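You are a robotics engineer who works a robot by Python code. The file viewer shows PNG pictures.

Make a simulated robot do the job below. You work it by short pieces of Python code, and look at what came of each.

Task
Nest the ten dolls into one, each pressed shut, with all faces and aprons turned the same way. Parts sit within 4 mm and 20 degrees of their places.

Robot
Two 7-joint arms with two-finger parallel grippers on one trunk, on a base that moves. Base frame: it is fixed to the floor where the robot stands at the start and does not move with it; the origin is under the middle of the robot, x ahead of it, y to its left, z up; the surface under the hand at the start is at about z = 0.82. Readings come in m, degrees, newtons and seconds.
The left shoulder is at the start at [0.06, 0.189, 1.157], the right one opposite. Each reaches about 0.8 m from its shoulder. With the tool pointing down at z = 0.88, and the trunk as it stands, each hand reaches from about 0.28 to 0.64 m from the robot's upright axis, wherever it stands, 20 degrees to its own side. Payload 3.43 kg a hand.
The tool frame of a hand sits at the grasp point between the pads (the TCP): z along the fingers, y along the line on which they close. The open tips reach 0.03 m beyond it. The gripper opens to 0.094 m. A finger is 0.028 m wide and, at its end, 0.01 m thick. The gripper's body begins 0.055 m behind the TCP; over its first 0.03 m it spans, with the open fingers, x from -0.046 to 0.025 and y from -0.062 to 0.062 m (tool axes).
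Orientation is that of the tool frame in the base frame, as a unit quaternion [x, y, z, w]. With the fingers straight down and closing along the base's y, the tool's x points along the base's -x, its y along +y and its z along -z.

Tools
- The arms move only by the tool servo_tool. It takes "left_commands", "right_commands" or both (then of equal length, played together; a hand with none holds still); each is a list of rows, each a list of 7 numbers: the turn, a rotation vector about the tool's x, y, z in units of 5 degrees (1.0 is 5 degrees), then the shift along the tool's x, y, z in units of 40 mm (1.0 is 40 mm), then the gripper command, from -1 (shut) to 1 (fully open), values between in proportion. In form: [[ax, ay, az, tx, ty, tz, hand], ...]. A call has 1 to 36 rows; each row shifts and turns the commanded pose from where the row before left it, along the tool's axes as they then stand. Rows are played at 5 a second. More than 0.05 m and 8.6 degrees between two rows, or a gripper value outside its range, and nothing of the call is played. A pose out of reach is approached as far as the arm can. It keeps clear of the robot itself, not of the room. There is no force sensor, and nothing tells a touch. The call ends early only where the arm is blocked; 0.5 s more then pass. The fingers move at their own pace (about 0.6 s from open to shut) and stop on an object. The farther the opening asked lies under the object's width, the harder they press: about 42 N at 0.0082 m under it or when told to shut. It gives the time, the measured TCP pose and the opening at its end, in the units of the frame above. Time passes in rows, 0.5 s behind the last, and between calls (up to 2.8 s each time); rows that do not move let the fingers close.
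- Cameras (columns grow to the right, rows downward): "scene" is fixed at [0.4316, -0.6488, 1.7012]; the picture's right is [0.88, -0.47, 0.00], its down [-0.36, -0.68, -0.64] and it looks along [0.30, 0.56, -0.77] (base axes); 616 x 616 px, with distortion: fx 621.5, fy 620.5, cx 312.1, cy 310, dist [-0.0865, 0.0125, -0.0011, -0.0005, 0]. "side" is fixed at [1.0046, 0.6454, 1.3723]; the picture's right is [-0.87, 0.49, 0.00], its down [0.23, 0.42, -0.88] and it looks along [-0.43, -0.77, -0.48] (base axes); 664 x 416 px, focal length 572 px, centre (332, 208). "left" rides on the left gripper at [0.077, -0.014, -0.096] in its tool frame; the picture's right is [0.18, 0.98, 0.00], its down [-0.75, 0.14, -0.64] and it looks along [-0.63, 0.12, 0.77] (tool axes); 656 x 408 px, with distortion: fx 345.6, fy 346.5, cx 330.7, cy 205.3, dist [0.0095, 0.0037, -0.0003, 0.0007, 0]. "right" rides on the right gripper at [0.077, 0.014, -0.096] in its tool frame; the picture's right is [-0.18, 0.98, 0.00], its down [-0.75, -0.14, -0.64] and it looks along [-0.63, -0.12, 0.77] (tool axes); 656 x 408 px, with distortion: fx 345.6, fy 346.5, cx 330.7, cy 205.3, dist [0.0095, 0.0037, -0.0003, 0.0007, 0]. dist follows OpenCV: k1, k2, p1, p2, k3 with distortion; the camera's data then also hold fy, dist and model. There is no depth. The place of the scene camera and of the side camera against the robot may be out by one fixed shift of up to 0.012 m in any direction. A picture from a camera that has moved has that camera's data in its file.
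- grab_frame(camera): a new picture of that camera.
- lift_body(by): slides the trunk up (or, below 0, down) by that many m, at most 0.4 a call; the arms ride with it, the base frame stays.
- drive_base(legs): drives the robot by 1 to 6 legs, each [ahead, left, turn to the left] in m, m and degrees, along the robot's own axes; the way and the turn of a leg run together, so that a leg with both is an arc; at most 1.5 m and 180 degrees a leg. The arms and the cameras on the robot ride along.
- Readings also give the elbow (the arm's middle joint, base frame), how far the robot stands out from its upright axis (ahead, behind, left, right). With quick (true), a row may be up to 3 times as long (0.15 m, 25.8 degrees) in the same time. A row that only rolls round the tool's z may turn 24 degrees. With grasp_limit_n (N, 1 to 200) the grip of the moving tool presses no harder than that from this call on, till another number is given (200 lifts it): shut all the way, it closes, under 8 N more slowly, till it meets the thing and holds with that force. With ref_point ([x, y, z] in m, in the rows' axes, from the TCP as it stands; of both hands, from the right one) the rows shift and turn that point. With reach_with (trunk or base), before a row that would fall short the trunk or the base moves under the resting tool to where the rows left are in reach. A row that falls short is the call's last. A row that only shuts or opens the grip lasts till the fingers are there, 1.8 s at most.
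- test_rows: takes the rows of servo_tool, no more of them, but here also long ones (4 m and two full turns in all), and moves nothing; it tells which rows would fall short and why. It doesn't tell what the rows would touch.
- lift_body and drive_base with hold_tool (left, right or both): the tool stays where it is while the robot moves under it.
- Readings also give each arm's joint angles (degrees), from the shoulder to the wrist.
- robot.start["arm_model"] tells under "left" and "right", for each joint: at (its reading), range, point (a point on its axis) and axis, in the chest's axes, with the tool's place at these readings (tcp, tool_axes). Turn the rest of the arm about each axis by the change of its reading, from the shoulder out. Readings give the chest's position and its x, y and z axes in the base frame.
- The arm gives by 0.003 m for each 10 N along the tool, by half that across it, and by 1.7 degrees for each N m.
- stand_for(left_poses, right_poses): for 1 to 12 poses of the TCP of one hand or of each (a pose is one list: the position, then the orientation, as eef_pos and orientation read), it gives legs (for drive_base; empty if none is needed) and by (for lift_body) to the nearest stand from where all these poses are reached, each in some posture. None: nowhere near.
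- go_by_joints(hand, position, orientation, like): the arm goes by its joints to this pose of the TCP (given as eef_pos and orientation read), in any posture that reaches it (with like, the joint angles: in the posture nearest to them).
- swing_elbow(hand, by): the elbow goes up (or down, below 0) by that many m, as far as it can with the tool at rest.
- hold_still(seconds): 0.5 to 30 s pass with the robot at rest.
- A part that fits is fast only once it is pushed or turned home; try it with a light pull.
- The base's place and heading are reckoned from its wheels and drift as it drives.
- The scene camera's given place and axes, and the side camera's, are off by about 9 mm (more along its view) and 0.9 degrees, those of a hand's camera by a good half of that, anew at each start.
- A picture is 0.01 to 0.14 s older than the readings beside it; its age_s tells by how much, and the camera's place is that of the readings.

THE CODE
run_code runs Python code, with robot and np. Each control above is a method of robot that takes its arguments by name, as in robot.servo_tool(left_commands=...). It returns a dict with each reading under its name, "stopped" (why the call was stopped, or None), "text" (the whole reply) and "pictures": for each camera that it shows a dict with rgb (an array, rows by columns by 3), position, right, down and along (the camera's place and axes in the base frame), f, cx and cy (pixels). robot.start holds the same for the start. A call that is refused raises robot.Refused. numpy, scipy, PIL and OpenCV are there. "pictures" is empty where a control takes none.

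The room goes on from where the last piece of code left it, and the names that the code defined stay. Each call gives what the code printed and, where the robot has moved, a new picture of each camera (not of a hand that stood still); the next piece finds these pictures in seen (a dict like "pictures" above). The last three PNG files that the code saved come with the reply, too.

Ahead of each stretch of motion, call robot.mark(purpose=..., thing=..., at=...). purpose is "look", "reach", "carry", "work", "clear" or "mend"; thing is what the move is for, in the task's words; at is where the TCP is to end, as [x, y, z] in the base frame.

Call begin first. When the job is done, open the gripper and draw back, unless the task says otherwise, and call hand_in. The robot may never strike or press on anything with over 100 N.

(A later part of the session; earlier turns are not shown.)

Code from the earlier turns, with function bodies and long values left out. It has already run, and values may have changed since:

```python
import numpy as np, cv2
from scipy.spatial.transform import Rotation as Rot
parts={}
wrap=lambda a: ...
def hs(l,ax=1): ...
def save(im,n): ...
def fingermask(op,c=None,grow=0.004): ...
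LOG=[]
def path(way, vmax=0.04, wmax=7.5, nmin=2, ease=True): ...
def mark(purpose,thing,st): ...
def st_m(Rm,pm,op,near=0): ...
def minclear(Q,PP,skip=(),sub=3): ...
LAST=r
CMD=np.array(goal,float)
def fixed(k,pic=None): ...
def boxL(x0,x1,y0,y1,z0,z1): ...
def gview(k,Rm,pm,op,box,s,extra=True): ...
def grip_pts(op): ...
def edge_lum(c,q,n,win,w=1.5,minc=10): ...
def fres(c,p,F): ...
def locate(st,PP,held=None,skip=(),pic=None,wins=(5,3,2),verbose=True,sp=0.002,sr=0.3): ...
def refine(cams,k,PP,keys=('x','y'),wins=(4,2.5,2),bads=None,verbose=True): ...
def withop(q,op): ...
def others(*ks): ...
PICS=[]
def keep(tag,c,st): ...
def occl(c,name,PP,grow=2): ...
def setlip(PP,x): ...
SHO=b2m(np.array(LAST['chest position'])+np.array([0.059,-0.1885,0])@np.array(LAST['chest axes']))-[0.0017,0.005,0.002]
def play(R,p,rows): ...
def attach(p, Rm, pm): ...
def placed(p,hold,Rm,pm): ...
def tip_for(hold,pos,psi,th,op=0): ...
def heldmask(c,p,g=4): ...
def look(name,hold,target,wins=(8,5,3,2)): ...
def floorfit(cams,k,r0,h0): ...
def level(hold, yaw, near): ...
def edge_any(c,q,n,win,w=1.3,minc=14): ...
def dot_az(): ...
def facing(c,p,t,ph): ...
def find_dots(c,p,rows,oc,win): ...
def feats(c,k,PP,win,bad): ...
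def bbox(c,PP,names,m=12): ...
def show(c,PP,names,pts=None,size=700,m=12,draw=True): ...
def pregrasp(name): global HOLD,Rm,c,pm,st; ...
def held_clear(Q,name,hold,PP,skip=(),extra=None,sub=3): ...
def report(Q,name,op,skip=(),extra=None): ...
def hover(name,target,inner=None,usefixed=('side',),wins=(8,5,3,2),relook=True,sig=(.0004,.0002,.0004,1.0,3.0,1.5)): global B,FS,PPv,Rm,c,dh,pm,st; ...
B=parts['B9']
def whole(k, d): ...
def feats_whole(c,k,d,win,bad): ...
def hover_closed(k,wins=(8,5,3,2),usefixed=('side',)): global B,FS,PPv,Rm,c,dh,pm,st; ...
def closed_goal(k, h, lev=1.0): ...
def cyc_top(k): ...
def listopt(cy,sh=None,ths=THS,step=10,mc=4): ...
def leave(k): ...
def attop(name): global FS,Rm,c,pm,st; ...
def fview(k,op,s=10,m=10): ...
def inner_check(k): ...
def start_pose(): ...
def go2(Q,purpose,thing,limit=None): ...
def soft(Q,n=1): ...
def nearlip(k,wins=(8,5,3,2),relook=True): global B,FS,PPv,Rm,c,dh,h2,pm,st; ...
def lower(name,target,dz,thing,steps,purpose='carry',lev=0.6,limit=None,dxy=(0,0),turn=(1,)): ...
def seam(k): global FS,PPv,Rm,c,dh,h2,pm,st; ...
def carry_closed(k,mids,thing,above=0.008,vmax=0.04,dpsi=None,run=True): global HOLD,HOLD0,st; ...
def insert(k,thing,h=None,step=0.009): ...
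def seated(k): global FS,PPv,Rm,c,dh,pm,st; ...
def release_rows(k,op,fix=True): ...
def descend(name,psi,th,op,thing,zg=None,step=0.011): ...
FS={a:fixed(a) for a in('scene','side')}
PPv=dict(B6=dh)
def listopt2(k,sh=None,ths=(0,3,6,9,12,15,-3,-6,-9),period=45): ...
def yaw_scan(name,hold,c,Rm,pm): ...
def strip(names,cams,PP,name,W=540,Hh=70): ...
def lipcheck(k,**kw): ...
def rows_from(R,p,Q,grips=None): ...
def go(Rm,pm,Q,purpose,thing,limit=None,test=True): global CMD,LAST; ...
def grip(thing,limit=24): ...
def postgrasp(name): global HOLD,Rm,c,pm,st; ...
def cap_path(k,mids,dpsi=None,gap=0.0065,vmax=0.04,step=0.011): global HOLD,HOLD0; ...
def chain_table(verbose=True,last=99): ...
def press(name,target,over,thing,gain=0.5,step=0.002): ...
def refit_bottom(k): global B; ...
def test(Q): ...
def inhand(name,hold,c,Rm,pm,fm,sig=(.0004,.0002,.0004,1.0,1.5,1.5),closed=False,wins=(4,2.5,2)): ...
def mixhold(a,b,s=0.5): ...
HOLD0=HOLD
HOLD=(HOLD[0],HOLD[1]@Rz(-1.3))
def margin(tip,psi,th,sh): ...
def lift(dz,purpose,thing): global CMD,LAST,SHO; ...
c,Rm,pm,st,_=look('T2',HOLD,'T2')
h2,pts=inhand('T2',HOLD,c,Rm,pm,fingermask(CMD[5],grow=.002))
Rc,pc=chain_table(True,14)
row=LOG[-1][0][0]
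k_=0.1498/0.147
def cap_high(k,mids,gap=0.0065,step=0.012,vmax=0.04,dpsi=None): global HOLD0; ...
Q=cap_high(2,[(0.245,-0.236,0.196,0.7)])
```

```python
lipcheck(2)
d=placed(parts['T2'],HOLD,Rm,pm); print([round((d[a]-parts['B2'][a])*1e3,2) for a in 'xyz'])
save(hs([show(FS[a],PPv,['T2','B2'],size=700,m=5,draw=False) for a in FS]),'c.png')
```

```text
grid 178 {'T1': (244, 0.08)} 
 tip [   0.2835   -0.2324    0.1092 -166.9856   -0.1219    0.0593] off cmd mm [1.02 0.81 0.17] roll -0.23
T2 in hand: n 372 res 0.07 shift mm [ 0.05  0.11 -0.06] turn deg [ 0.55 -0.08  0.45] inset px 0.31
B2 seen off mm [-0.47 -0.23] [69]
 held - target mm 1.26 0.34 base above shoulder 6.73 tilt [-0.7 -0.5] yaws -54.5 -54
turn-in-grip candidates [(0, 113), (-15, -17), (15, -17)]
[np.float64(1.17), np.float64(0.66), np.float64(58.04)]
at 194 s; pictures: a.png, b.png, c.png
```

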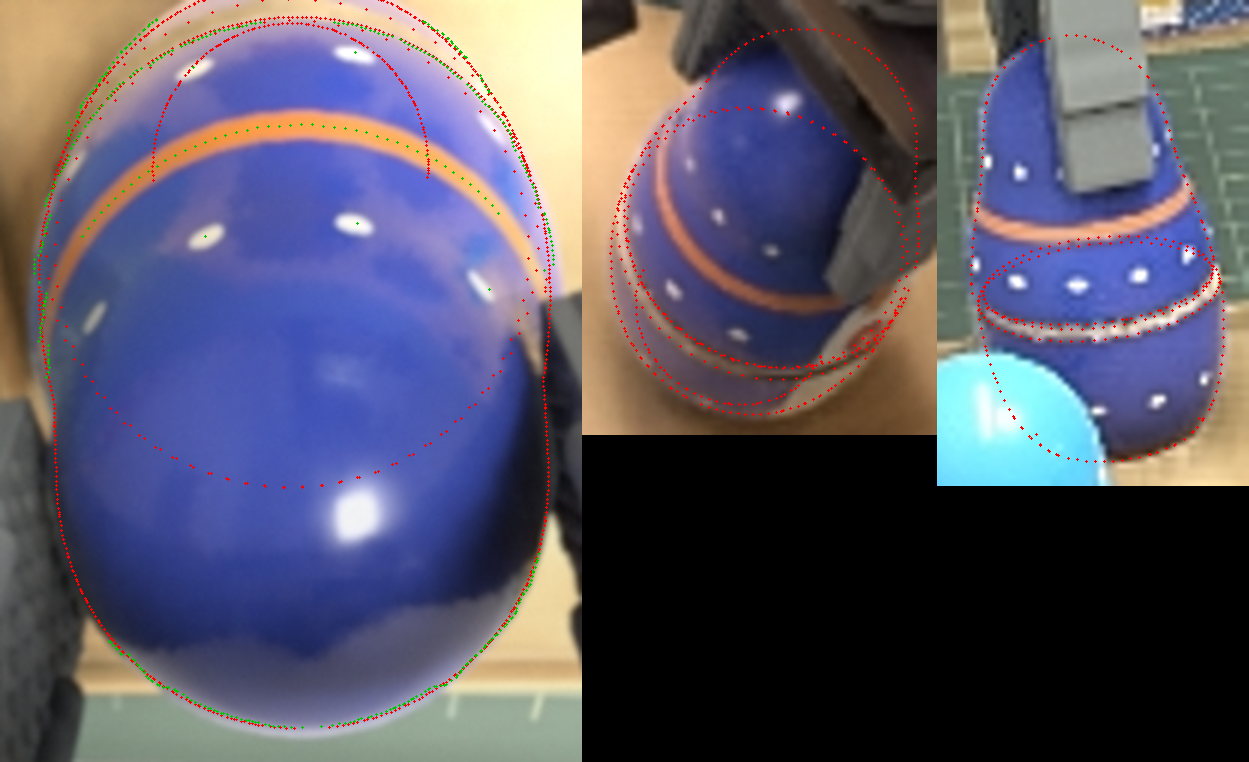

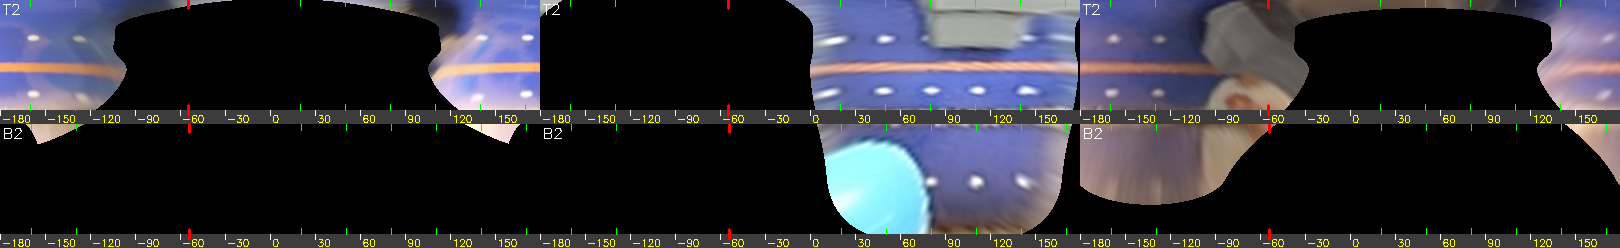

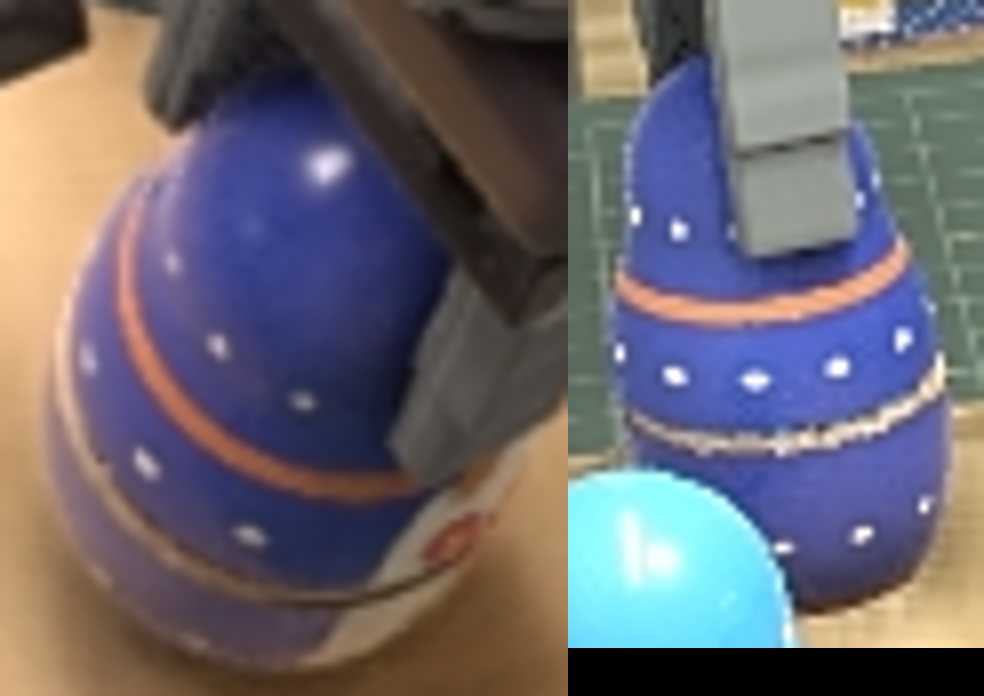

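```python
HOLD=mixhold(HOLD,h2,0.5); parts['B2'].update(x=(parts['B2']['x']+B['x'])/2,y=(parts['B2']['y']+B['y'])/2)
r=press('T2','B2',0.0042,'second doll',gain=0.85,step=0.0018)
```

```text
goal [   0.2823   -0.2331    0.0983 -166.9856   -0.1219    0.    ] drop mm 10.9 xy mm [-1.19 -0.67]
t 196.0 took 1.6 rows 8 still [] stopped None open 0.0593 read-cmd mm [1.3 2.6 6.1] [0.26 0.01] q [110.9, 67.0, 20.7, 50.9, 0.0, 41.3, -33.9] chest z 1.3051
at 196 s; pictures: scene, right, side
```

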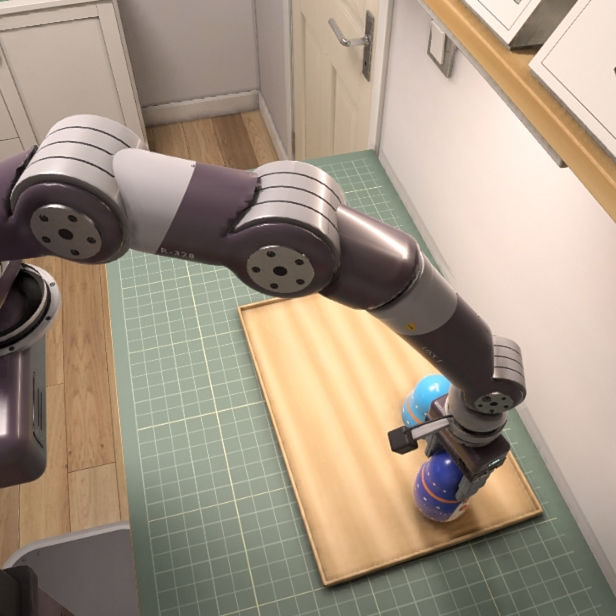

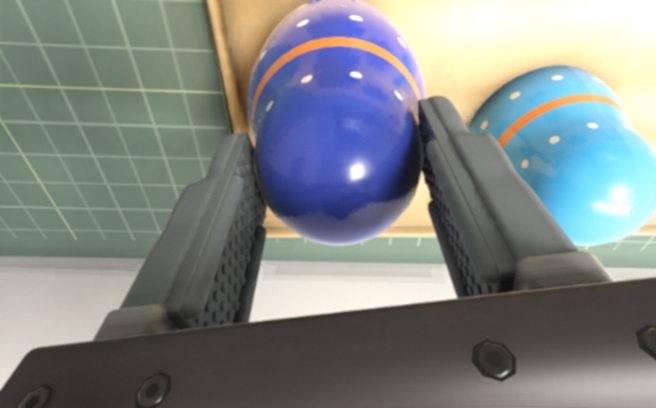

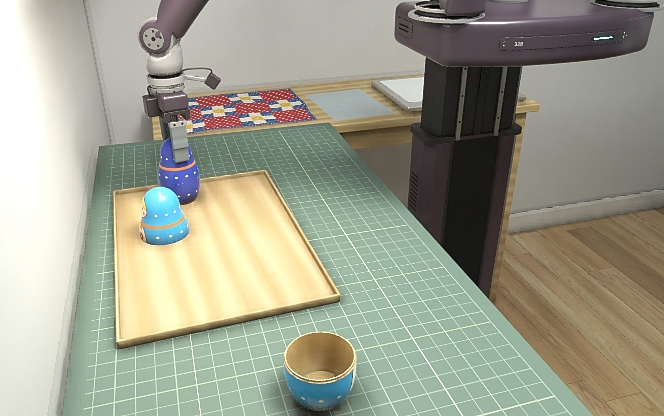

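```python
seam(2); HOLD0=HOLD
print({k:v for k,v in parts['B1'].items() if np.isscalar(v)})
ch=[p for p in PICS if p[0] in ('doll 4 over',)][-1][1]
b1,pts=refine([FS['side'],FS['scene']],'B1',{'B1':parts['B1']},('x','y'),bads=[np.zeros(FS[a].img.shape[:2],bool) for a in ('side','scene')])
b2,pts=refine([ch],'B1',{'B1':parts['B1']},('x','y'),bads=[fingermask(0.047,grow=.002)])
f0=fixed('scene',[p for p in PICS if p[0]=='doll 3 in'][-1][4]['scene'])
strip(['B1'],[FS['side'],f0],parts,'b.png',720,140)
save(hs([show(cc,parts,['B1'],size=500,m=8) for cc in (FS['side'],f0,ch)]),'c.png')
```

```text
grid 172 {'T1': (217, 0.08)} 
 tip [   0.2824   -0.2337    0.1032 -166.9922   -0.1627    0.0593] off cmd mm [ 0.05 -0.58  1.83] roll 0.03
T2 in hand: n 437 res 0.08 shift mm [-0.04  0.04 -0.06] turn deg [0.57 0.74 0.18] inset px 0.32
 arm gave mm 4.8 held - target mm -0.23 -0.99 base above shoulder 0.69 tilt [-0.9  0.3] yaws -54.4 -54
{'kind': 'B', 'x': np.float64(0.1538225087708158), 'y': np.float64(0.36174926262437784), 'z': 0, 'H': np.float64(0.05656061361518338), 'R': np.float64(0.04434576674252413), 'rl': np.float64(0.04224576674252413), 'hl': 0.0034, 'yaw': -179, 'dri': 0.0001}
B1 n 150 res 0.2 {'x': -0.23, 'y': -0.31}
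B1 n 87 res 0.45 {'x': -0.82, 'y': 0.12}
at 196 s; pictures: a.png, b.png, c.png
```

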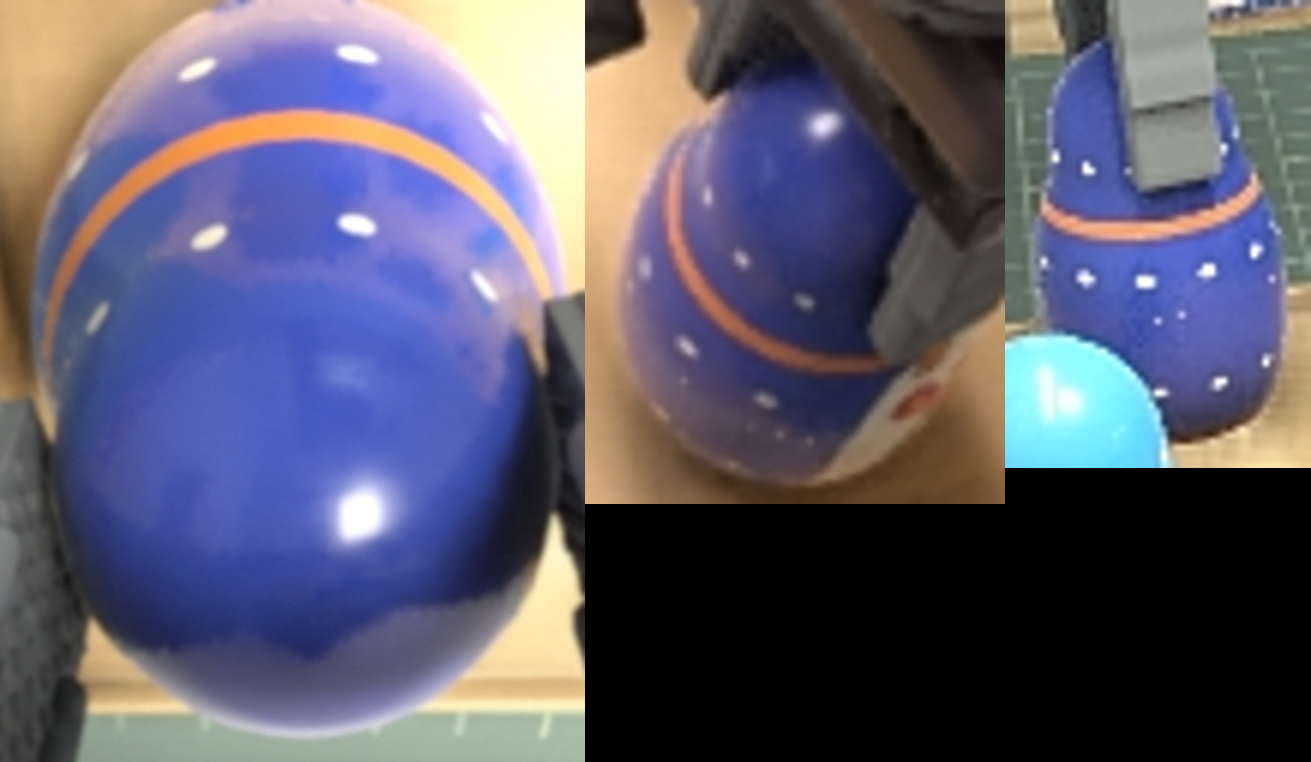

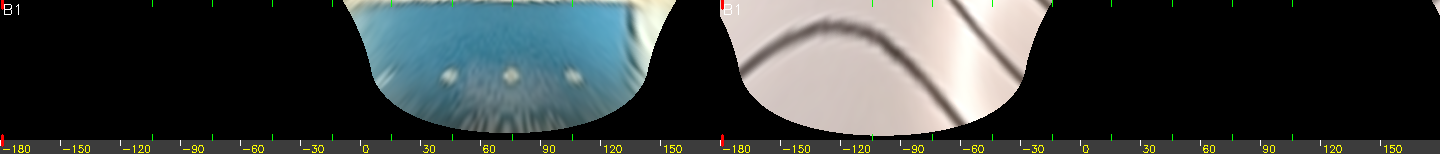

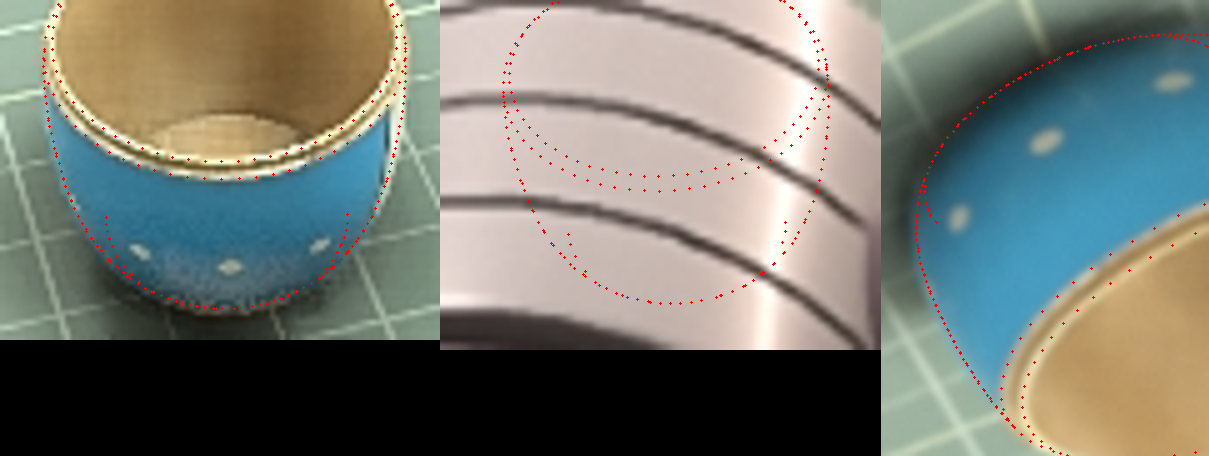

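```python
parts['B1']['x']-=0.0003
HOLD=(HOLD[0]-HOLD[1][:,2]*0.0006,HOLD[1]); HOLD0=HOLD
mids2=[(0.235,-0.12,0.184,0.2),(0.19,0.12,0.184,0.6),(0.160,0.31,0.180,0.93)]
Q=carry_closed(2,mids2,'second doll',run=False,vmax=0.042); print(Q.round(3)); test(Q)
print(held_clear(Q[:-6],'T2',HOLD,parts,('B1',),'B2'))
g=closed_goal(2,0.0043,lev=0); test(np.vstack([Q,[Q[-1]+(g-Q[-1])*s*[1,1,1,0,0,0] for s in (.33,.66,1)]]))
```

```text
rows 23 hand (np.float64(0.13595741799537364), 'wall') held (np.float64(0.006204925375462703), 'B1')
[[   0.282   -0.234    0.106 -166.992   -0.163    0.   ]
 [   0.282   -0.234    0.117 -166.992   -0.163    0.   ]
 [   0.282   -0.234    0.145 -166.992   -0.163    0.   ]
 [   0.28    -0.229    0.182 -167.981   -0.163    0.   ]
 [   0.265   -0.196    0.183 -175.311   -0.163    0.   ]
 [   0.25    -0.163    0.184 -182.642   -0.163    0.   ]
 [   0.238   -0.129    0.184 -189.973   -0.163    0.   ]
 [   0.229   -0.095    0.184 -197.303   -0.163    0.   ]
 [   0.221   -0.06     0.184 -204.634   -0.163    0.   ]
 [   0.214   -0.024    0.184 -211.965   -0.163    0.   ]
 [   0.208    0.011    0.184 -219.295   -0.163    0.   ]
 [   0.202    0.047    0.184 -226.626   -0.163    0.   ]
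 [   0.196    0.082    0.184 -233.957   -0.163    0.   ]
 [   0.19     0.117    0.184 -241.287   -0.163    0.   ]
 [   0.185    0.151    0.184 -248.618   -0.163    0.   ]
 [   0.179    0.184    0.184 -255.949   -0.163    0.   ]
 [   0.174    0.216    0.183 -263.279   -0.163    0.   ]
 [   0.169    0.249    0.182 -270.61    -0.163    0.   ]
 [   0.163    0.284    0.181 -277.941   -0.163    0.   ]
 [   0.158    0.322    0.178 -285.227   -0.163    0.   ]
 [   0.155    0.35     0.171 -289.77    -0.163    0.   ]
 [   0.155    0.359    0.168 -291.152   -0.163    0.   ]
 [   0.154    0.363    0.166 -291.744   -0.163    0.   ]]
every row is in reach
(np.float64(0.03237225745164832), 'T1')
every row is in reach
at 196 s; pictures: scene, side
```

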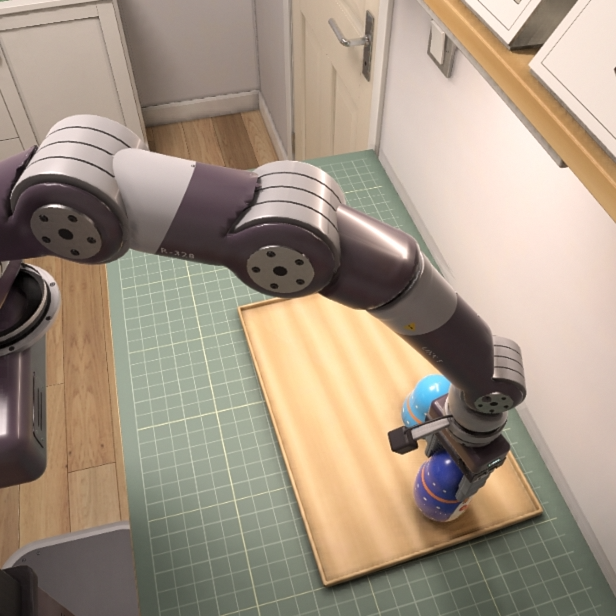

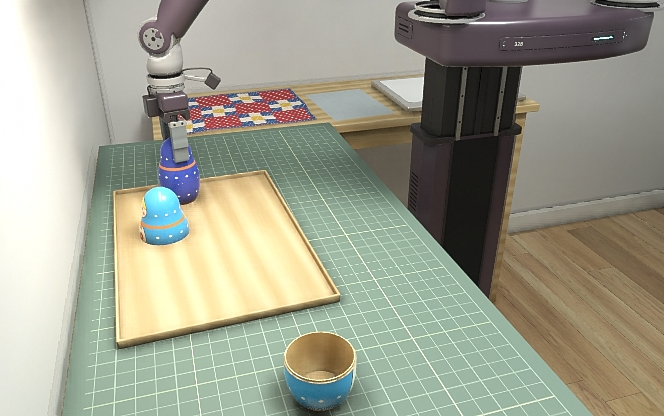

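```python
r=carry_closed(2,mids2,'second doll',vmax=0.037)
```

```text
rows 24 hand (np.float64(0.13595741799537364), 'wall') held (np.float64(0.006204925375462703), 'B1')
chain start [ 0.2813 -0.2337  0.0981] cmd [ 0.2823 -0.2331  0.0983]
t 201.8 took 5.8 rows 24 still [] stopped None open 0.0595 read-cmd mm [-1.9  1.6  3.9] [ 0.59 -0.05] q [40.4, 63.7, 16.1, 49.4, 0.3, 50.6, 160.8] chest z 1.3053
at 202 s; pictures: scene, right, side
```

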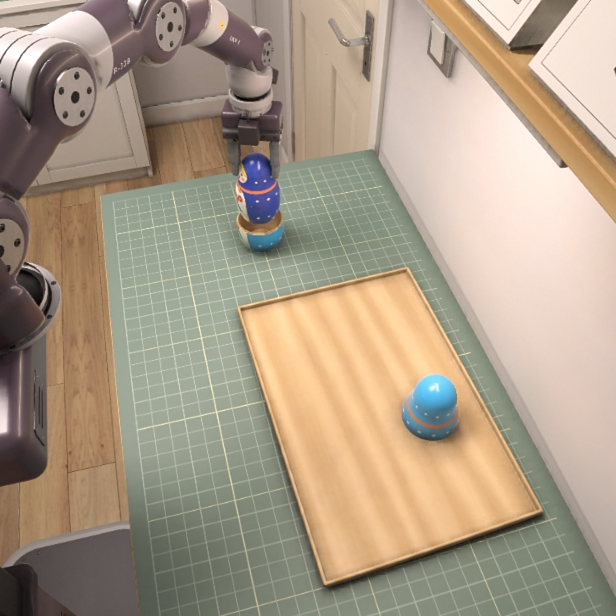

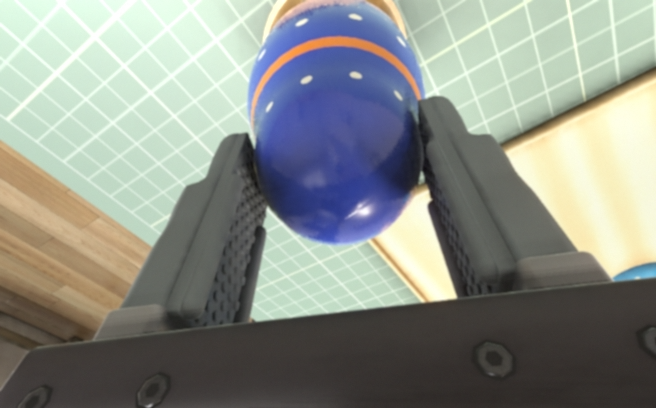

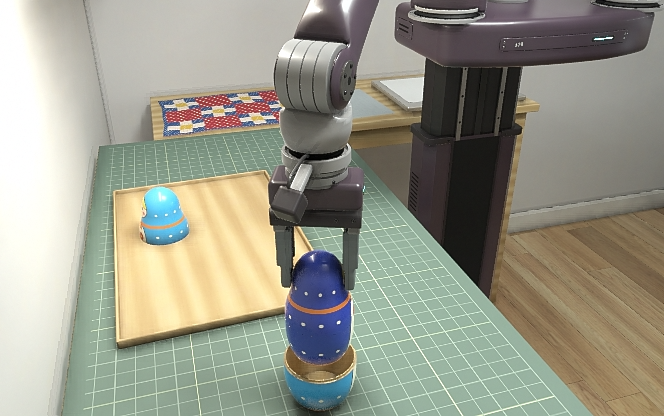

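```python
h2=hover_closed(2,usefixed=('side','scene'))
strip(['B2','B1'],[FS['scene'],FS['side']],{a:PPv[a] for a in ('B2','B1')},'b.png',720,110)
```

```text
grid 566 {'T1': (4, 0.04)} 
 tip [   0.1543    0.3618    0.1693 -291.3721   -0.1204    0.0595] off cmd mm [ 0.19 -0.85  2.91] roll -0.11
T2 in hand: n 426 res 0.08 shift mm [-0.11 -0.1  -0.39] turn deg [-0.29  1.09 -0.4 ] inset px -0.36
B1 n 11 res 0.08 {'x': 0.19, 'y': -0.58}
 held - target mm 1.01 0.64 base above table 71.27 tilt [ 0.7 -0.2] yaws -178.2 -179
at 202 s; pictures: a.png, b.png
```

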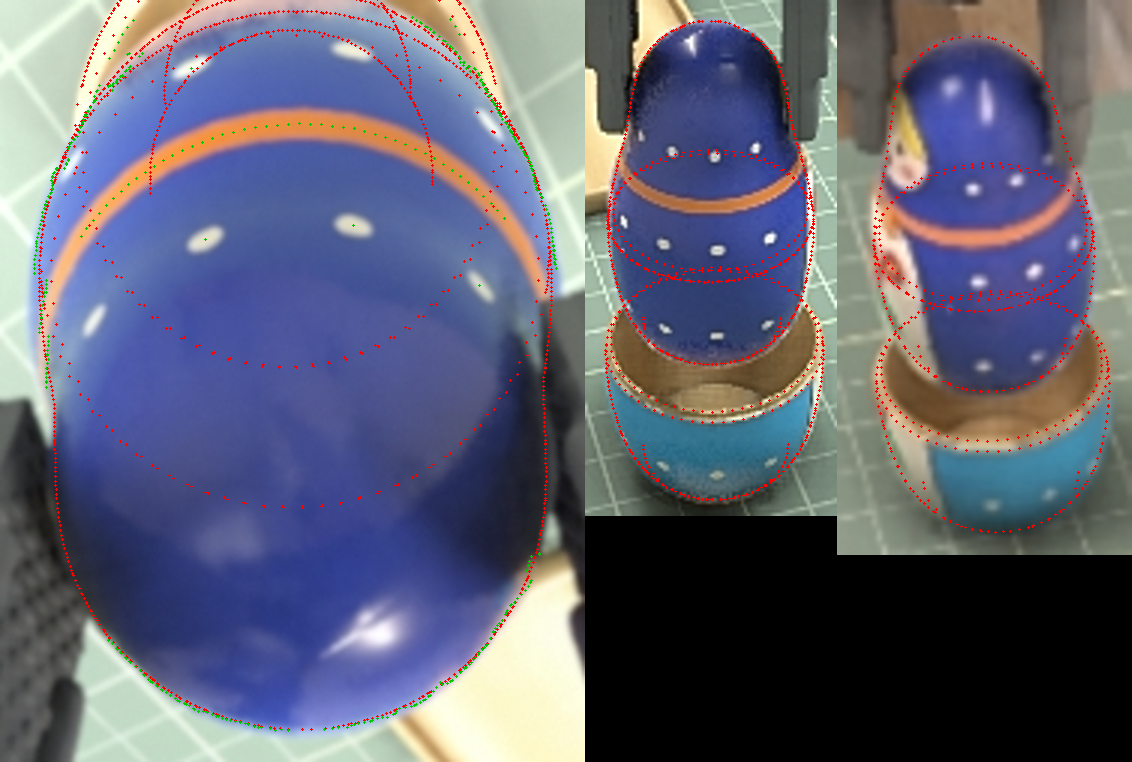

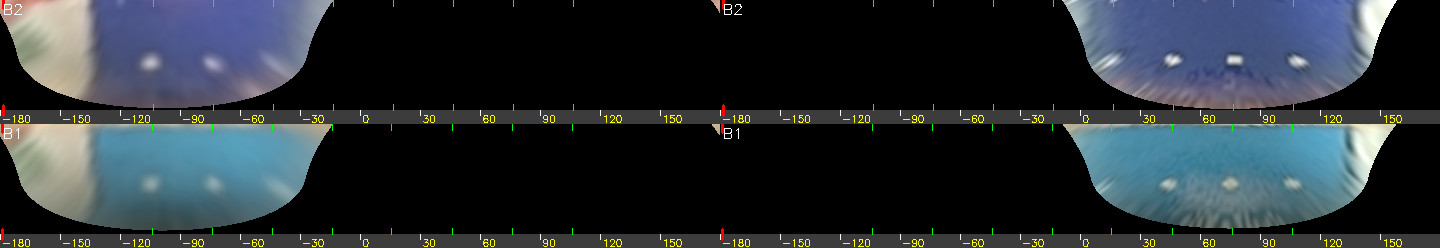

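```python
HOLD=mixhold(HOLD0,h2,0.5); parts['B1'].update(x=(parts['B1']['x']+B['x'])/2,y=(parts['B1']['y']+B['y'])/2)
g=closed_goal(2,0.0046,lev=.6); g[:2]=st[:2]+0.8*(g-st)[:2]; d=st[2]-g[2]; n=int(np.ceil((d-.004-.005)/0.009))
zs=np.r_[d-.003,np.linspace(d-.003,.005,n+1)[1:],.0015,0]; Q=np.array([g+[0,0,z,0,0,0] for z in zs]); print(g,(g-st)*1e3)
r=go(Rm,pm,Q,'carry','second doll')
```

```text
[   0.1539    0.3619    0.1028 -291.9458    0.003     0.    ] [  -0.3969    0.0605  -66.4689 -573.6901  123.4043  -59.5   ]
t 204.0 took 2.2 rows 10 still [] stopped None open 0.0595 read-cmd mm [-2.7  4.2  1.3] [ 0.12 -0.15] q [40.1, 74.8, 14.7, 42.4, -0.3, 47.8, 162.2] chest z 1.3053
at 204 s; pictures: scene, right, side
```

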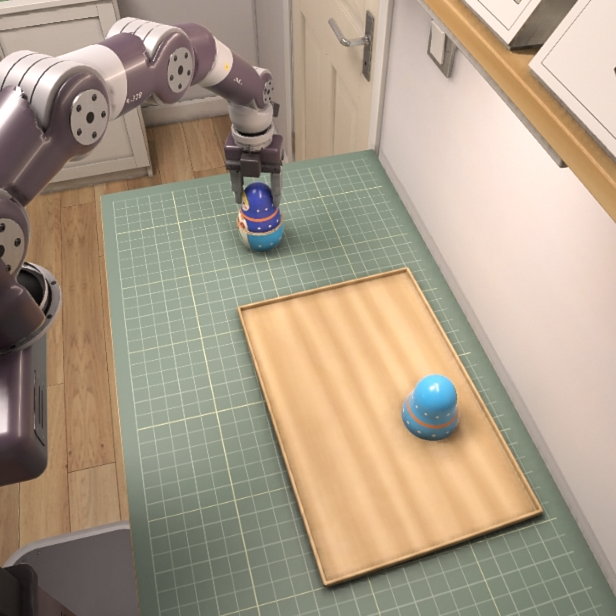

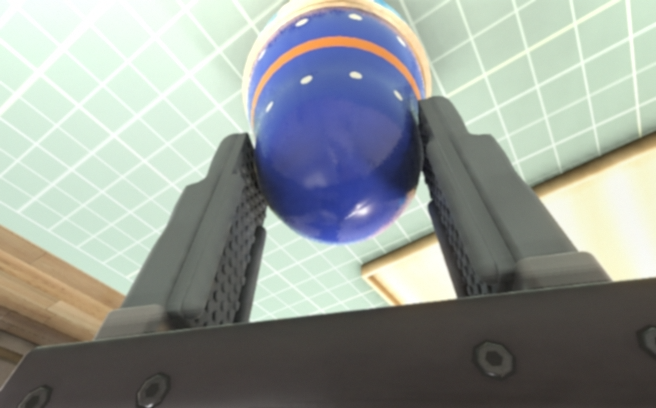

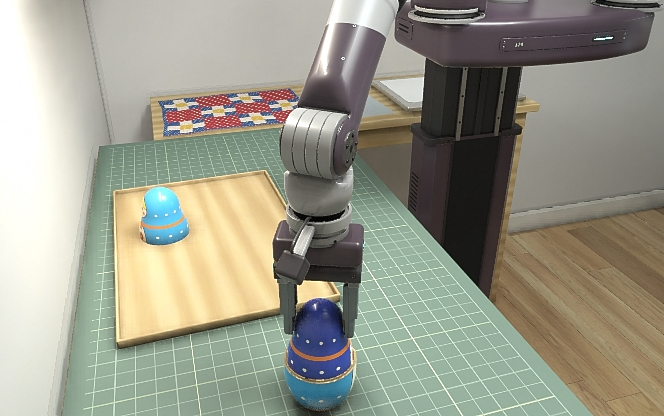

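```python
seated(2); refit_bottom(2); listopt2(1,sh=SHO)
```

```text
grid 405 {} 
 tip [   0.154     0.3633    0.1025 -292.1221   -0.0395    0.0595] off cmd mm [ 0.07  1.4  -0.29] roll 0.34
 held - target mm 0.73 1.24 base above table 4.31 tilt [ 0.  -0.2] yaws -179.2 -179
B1 seen off mm [0.34 0.62] [22, 116] held - seen 0.39 0.61
T1 [0, -177]
   20.5 3 [-155, -26] 31/wal 268/wal
   65.5 3 [-110, 19] 70/wal 257/wal
   110.5 3 [-65, 64] 87/wal 255/wal
   155.5 -3 [-19, 107] 87/wal 225/wal
   -159.5 -3 [24, 153] 87/wal 215/wal
   -114.5 -3 [69, -160] 84/wal 250/wal
   -69.5 -3 [114, -115] 87/wal 255/wal
   -24.5 3 [160, -72] 44/wal 268/wal
at 204 s; pictures: a.png
```

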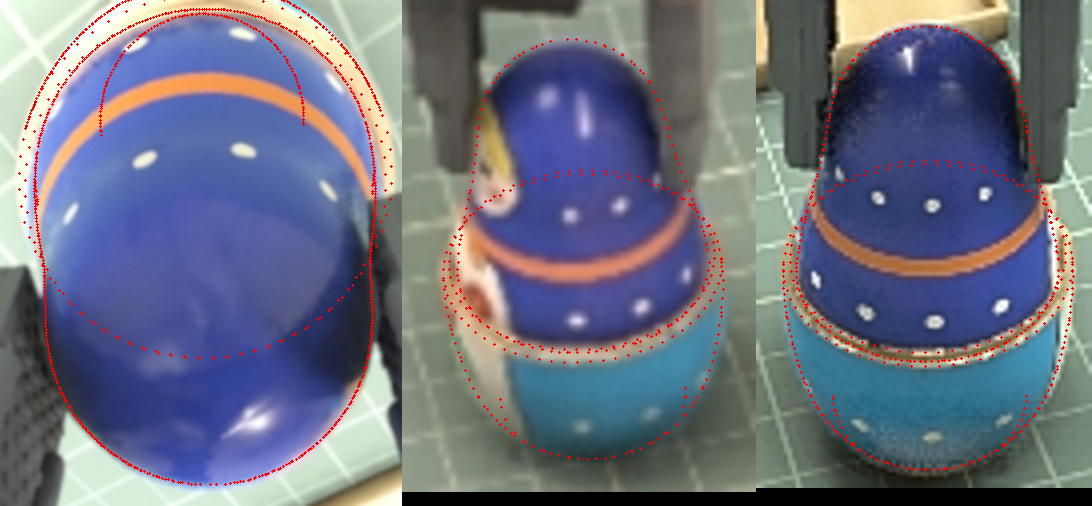

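```python
parts['B1'].update(x=parts['B1']['x']+0.3*(B['x']-parts['B1']['x']),y=parts['B1']['y']+0.3*(B['y']-parts['B1']['y']))
rows,a=release_rows(2,0.072,fix=True); rows=rows[:1]+rows[2:]; print(np.array(rows)[:, :3]-st[:3])
FLOOR=0.0044; leave(2)
p=parts['T1']; psi,th=-294.5,3; op=1.5*p['R']+0.012
h=np.array([p['x'],p['y'],p['z']+p['H']+0.014,psi,th,op])
way=[a,a+[0,0,.048,0,0,0],[0.185,0.27,0.158,-292.5,1,op],[0.312,-0.065,0.135,-294.3,3,op],h]
Q=np.vstack([rows,soft(path(way,vmax=0.046))]); print(len(Q),Q.round(3)); print(minclear(Q,parts,('T2',)), minclear(Q[4:],parts,('B1',)))
assert minclear(Q[4:],parts,('B1',))[0]>0.008
r=go(Rm,pm,Q,'reach','first (largest) doll top half')
```

```text
[[-0.0005 -0.0008  0.    ]
 [-0.0005 -0.0008  0.    ]]
17 [[   0.154    0.363    0.103 -292.122   -0.039    0.   ]
 [   0.154    0.363    0.103 -292.122   -0.039    0.072]
 [   0.154    0.363    0.118 -292.122   -0.039    0.072]
 [   0.154    0.363    0.149 -292.122   -0.039    0.072]
 [   0.167    0.321    0.157 -292.285    0.462    0.076]
 [   0.182    0.278    0.158 -292.464    0.926    0.079]
 [   0.197    0.235    0.158 -292.662    1.285    0.079]
 [   0.213    0.193    0.157 -292.874    1.617    0.079]
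 [   0.23     0.15     0.155 -293.096    1.929    0.079]
 [   0.246    0.108    0.153 -293.324    2.22     0.079]
 [   0.262    0.065    0.151 -293.557    2.486    0.079]
 [   0.279    0.023    0.147 -293.794    2.719    0.079]
 [   0.295   -0.019    0.142 -294.035    2.903    0.079]
 [   0.311   -0.061    0.136 -294.279    2.999    0.079]
 [   0.32    -0.088    0.122 -294.435    3.       0.079]
 [   0.323   -0.095    0.115 -294.48     3.       0.079]
 [   0.324   -0.098    0.112 -294.5      3.       0.079]]
(np.float64(0.02926466847339041), 'T1') (np.float64(0.021380899188104992), 'T2')
t 208.5 took 4.5 rows 17 still [1] stopped None open 0.0785 read-cmd mm [-1.7  4.3 -0.2] [ 0.12 -0.08] q [94.0, 68.9, 18.3, 48.6, -3.8, 45.5, 113.3] chest z 1.3053
at 209 s; pictures: scene, right, side
```

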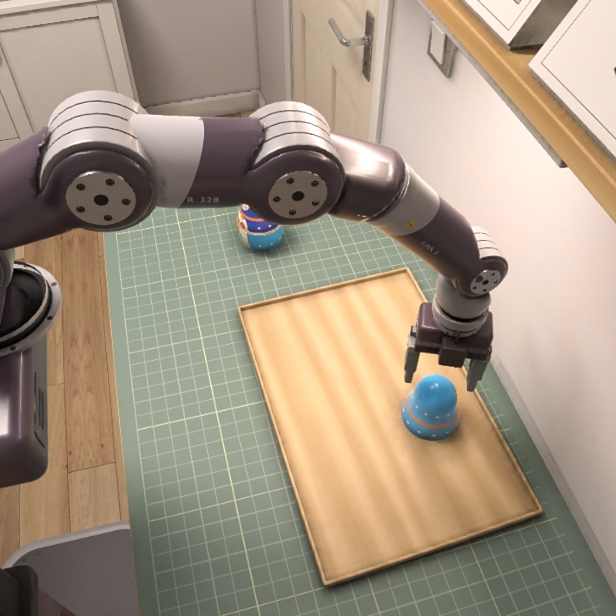

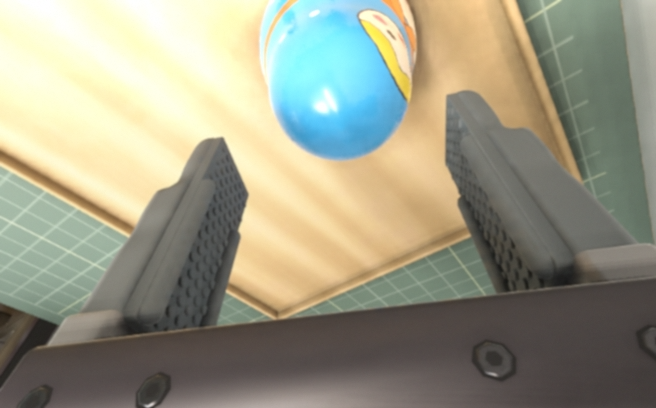

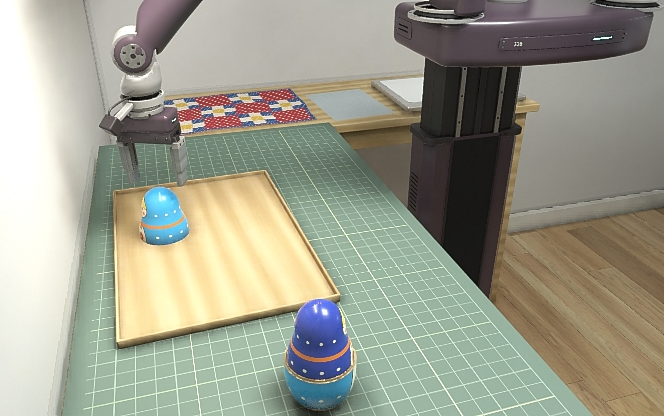

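```python
c,Rm,pm,st=locate(CMD,parts,wins=(8,5,3,2)); keep('over T1',c,st); FS={a:fixed(a) for a in('scene','side')}
save(show(c,parts,['T1'],None,m=20),'a.png'); strip(['T1'],[c,FS['side'],FS['scene']],parts,'b.png',540,120)
save(show(FS['side'],parts,['T2','B1'],size=700,m=6),'c.png')
b1,pts=refine([FS['side']],'B1',{'B1':parts['B1'],'T2':parts['T2']},('x','y'),bads=[np.zeros(FS['side'].img.shape[:2],bool)])
```

```text
grid 179 {'T1': (250, 0.18)} 
 tip [   0.3215   -0.0982    0.1109 -294.6084    2.9227    0.0785] off cmd mm [-2.43  0.02 -0.64] roll -0.16
B1 n 2 res 0.0 {'x': 0.02, 'y': -0.04}
at 209 s; pictures: a.png, b.png, c.png
```

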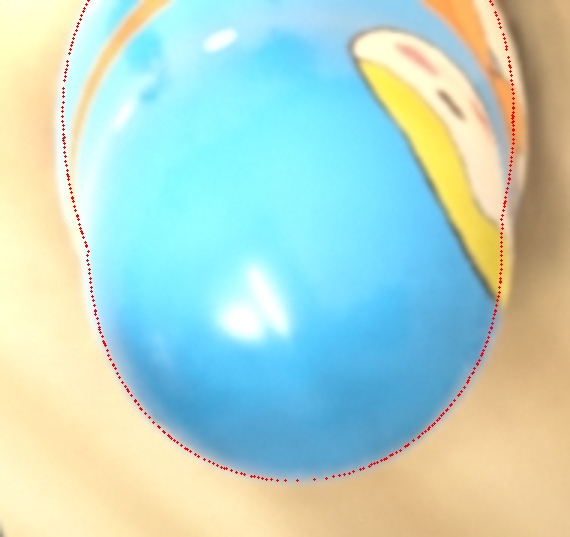

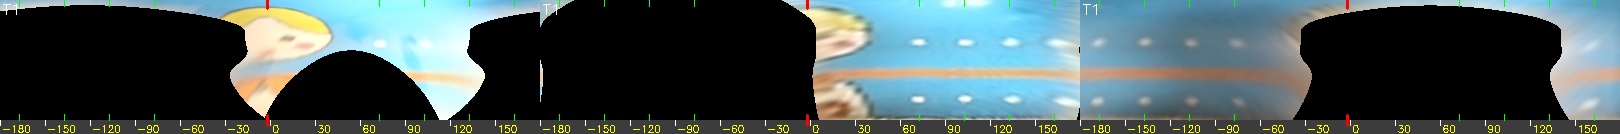

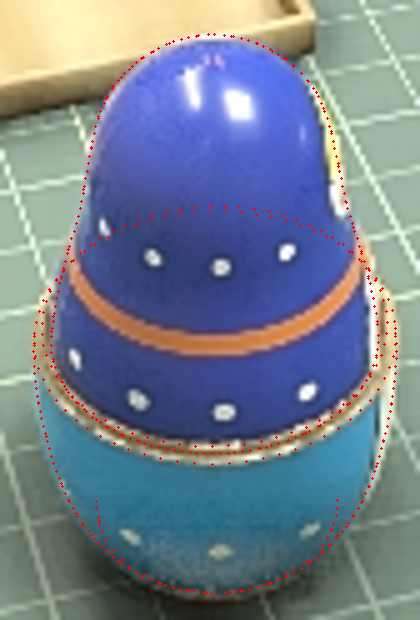

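```python
r=descend('T1',-294.5,3,op,'first (largest) doll top half')
```

```text
clear (np.float64(0.07019738384794938), 'wall')
seen - chain mm [-0.22  1.36  2.64]
t 210.4 took 1.9 rows 8 still [] stopped None open 0.0785 read-cmd mm [0.  4.9 1. ] [ 0.12 -0.08] q [94.0, 80.7, 14.9, 40.2, -3.8, 45.5, 113.2] chest z 1.3053
at 210 s; pictures: scene, right, side
```

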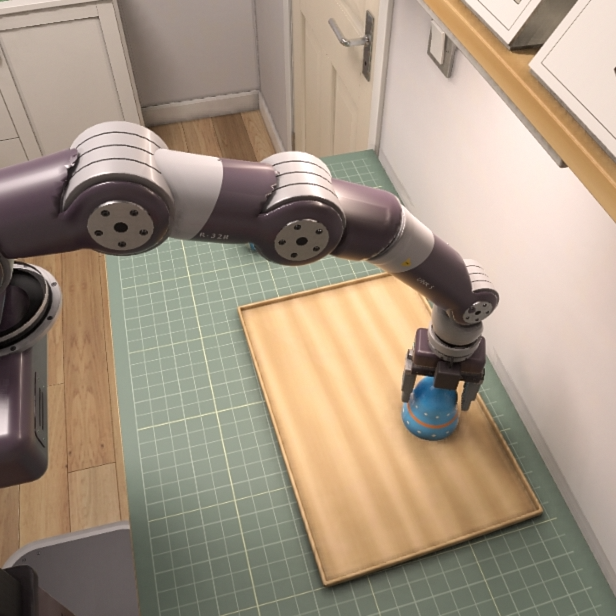

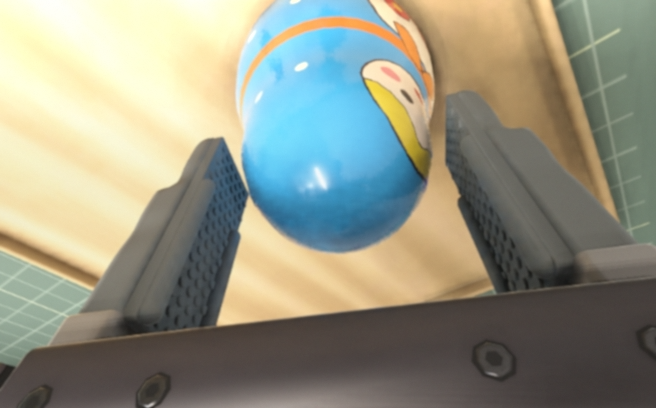

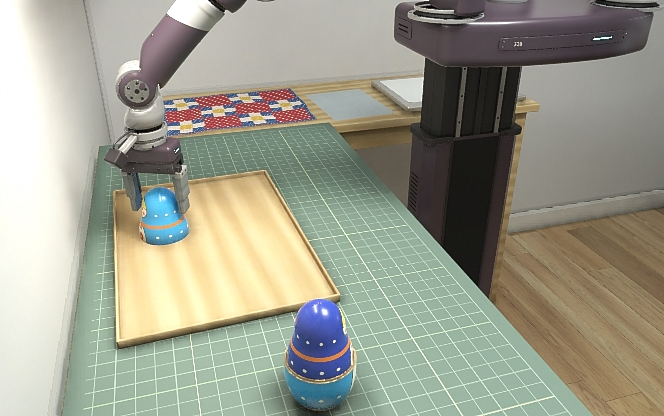

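```python
c,Rm,pm,st=locate(CMD,parts,wins=(8,5,3,2)); keep('at T1',c,st)
p=parts['T1']; HOLD=attach(p,Rm,pm); v=Rm.T@(np.array([p['x'],p['y'],st[2]])-pm); print('axis in tool mm',(v*1e3).round(2),'tips at t',round((st[2]-p['z'])/p['H'],3))
h2,pts=inhand('T1',HOLD,c,Rm,pm,fingermask(CMD[5],grow=.002),sig=(.001,.001,.001,.3,.3,2)); print(h2[0]*1e3,HOLD[0]*1e3)
save(show(c,parts,['T1'],pts,m=25),'a.png')
```

```text
grid 28 {'T1': (387, 0.21)} 
 tip [   0.3233   -0.0996    0.0551 -294.712     2.9942    0.0785] off cmd mm [-0.62 -1.36 -0.72] roll -0.26
axis in tool mm [ 1.49 -0.   29.92] tips at t 0.542
T1 in hand: n 392 res 0.07 shift mm [-0.03 -0.03  0.13] turn deg [ 0.09 -0.16 -1.2 ] inset px -0.18
[ 3.9613  0.0689 80.341 ] [ 4.125   0.2287 80.2066]
at 210 s; pictures: a.png
```

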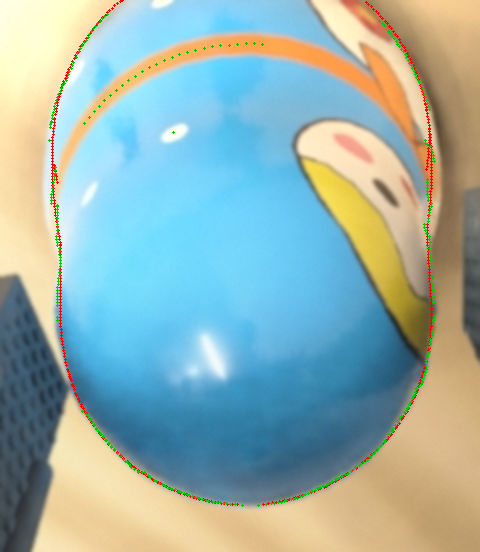

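```python
r=grip('first (largest) doll top half',30)
```

```text
t 211.4 took 1.0 rows 1 still [0] stopped None open 0.0662 read-cmd mm [1.4 4.1 1.7] [0.13 0.12] q [94.0, 80.7, 14.8, 40.2, -3.8, 45.8, 113.3] chest z 1.3053
at 211 s; pictures: scene, right, side
```

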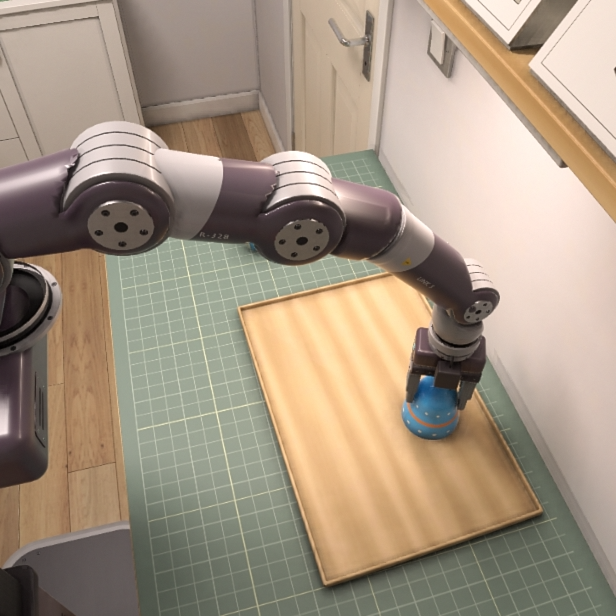

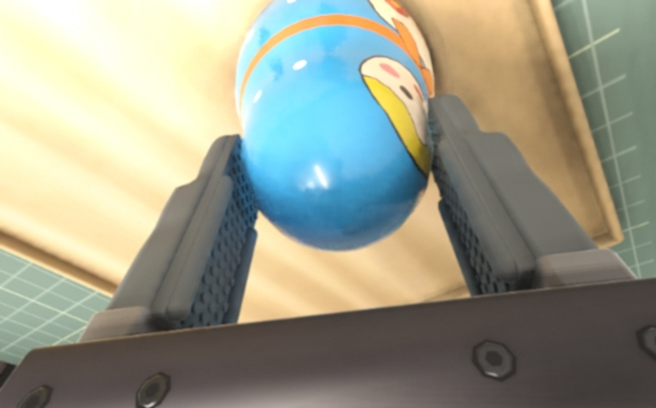

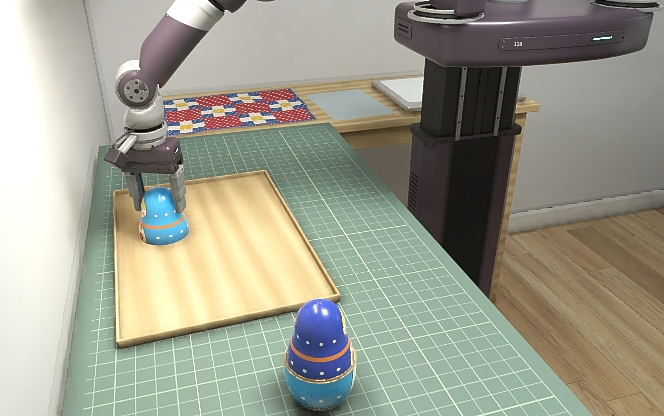

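```python
c,Rm,pm,st=locate(CMD,parts,wins=(5,3,2)); keep('T1 gripped',c,st)
HOLD=(HOLD[0]*[1,0,1],HOLD[1]); yaw_scan('T1',HOLD,c,Rm,pm)
h2,pts=inhand('T1',HOLD,c,Rm,pm,fingermask(CMD[5],grow=.002),sig=(.0006,.0003,.0003,.7,.7,3)); d=placed(parts['T1'],h2,Rm,pm)
print('base over table mm',round((d['z']-parts['T1']['z'])*1e3,2),'tilt',np.degrees([d['ax'],d['ay']]).round(1),'yaw',round(d['yaw'],1)); HOLD=h2
save(show(c,{'T1':d},['T1'],pts,m=20),'a.png')
old=path.__defaults__; path.__defaults__=(0.04,8.2,2,True)
Q=cap_path(1,[(0.295,-0.02,0.135,0.17),(0.215,0.19,0.196,0.62),(0.17,0.315,0.207,0.9)],dpsi=183,gap=0.007,step=0.013); path.__defaults__=old
print(Q.round(3)); test(Q) if len(Q)<=36 else None
```

```text
grid 51 {'T1': (294, 0.21)} 
 tip [   0.323    -0.1001    0.0553 -294.8153    3.2315    0.0662] off cmd mm [-0.89 -1.81 -0.45] roll -0.32
turn-in-grip candidates [(2, 44), (20, 2)]
T1 in hand: n 287 res 0.08 shift mm [0.64 0.26 0.04] turn deg [ 0.32 -0.11 -2.08] inset px 0.1
base over table mm 0.2 tilt [-0.1  0.6] yaw -0.0
rows 33 hand (np.float64(0.07036928412637761), 'wall') held (np.float64(0.09989630180592007), 'wall')
base over inner top, offset, psi left [(16, 68, 24), (16, 46, 16), (12, 23, 8), (7, 7, 2), (5, 0, 0), (-7, 0, 0), (-20, 0, 0), (-33, 0, 0), (-45, 0, 0), (-58, 0, 0), (-71, 0, 0), (-75, 0, 0), (-76, 0, 0)]
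[[   0.323   -0.1      0.068 -294.815    3.231    0.   ]
 [   0.321   -0.093    0.093 -292.028    3.204    0.   ]
 [   0.313   -0.072    0.11  -283.94     3.132    0.   ]
 [   0.306   -0.051    0.121 -275.851    3.072    0.   ]
 [   0.298   -0.03     0.131 -267.763    3.031    0.   ]
 [   0.291   -0.009    0.14  -259.675    3.025    0.   ]
 [   0.283    0.012    0.149 -251.586    3.025    0.   ]
 [   0.275    0.033    0.157 -243.498    3.025    0.   ]
 [   0.267    0.054    0.164 -235.409    3.025    0.   ]
 [   0.259    0.075    0.171 -227.32     3.025    0.   ]
 [   0.251    0.096    0.177 -219.232    3.025    0.   ]
 [   0.243    0.117    0.182 -211.143    3.025    0.   ]
 [   0.235    0.138    0.187 -203.055    3.025    0.   ]
 [   0.227    0.159    0.191 -194.966    3.025    0.   ]
 [   0.219    0.179    0.195 -186.878    3.025    0.   ]
 [   0.211    0.2      0.197 -178.789    3.025    0.   ]
 [   0.204    0.219    0.2   -170.701    3.025    0.   ]
 [   0.197    0.239    0.202 -162.612    3.025    0.   ]
 [   0.19     0.259    0.204 -154.524    3.025    0.   ]
 [   0.183    0.279    0.206 -146.435    3.025    0.   ]
 [   0.176    0.299    0.207 -138.347    3.025    0.   ]
 [   0.169    0.319    0.207 -130.258    3.025    0.   ]
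 [   0.162    0.341    0.203 -122.17     3.025    0.   ]
 [   0.157    0.356    0.198 -116.508    3.025    0.   ]
 [   0.154    0.364    0.195 -113.839    3.025    0.   ]
 [   0.154    0.364    0.183 -113.839    3.025    0.   ]
 [   0.154    0.364    0.17  -113.839    3.025    0.   ]
 [   0.154    0.364    0.157 -113.839    3.025    0.   ]
 [   0.154    0.364    0.145 -113.839    3.025    0.   ]
 [   0.154    0.364    0.132 -113.839    3.025    0.   ]
 [   0.154    0.364    0.119 -113.839    3.025    0.   ]
 [   0.154    0.364    0.115 -113.839    3.025    0.   ]
 [   0.154    0.364    0.114 -113.839    3.025    0.   ]]
every row is in reach
at 211 s; pictures: scene, side, a.png
```

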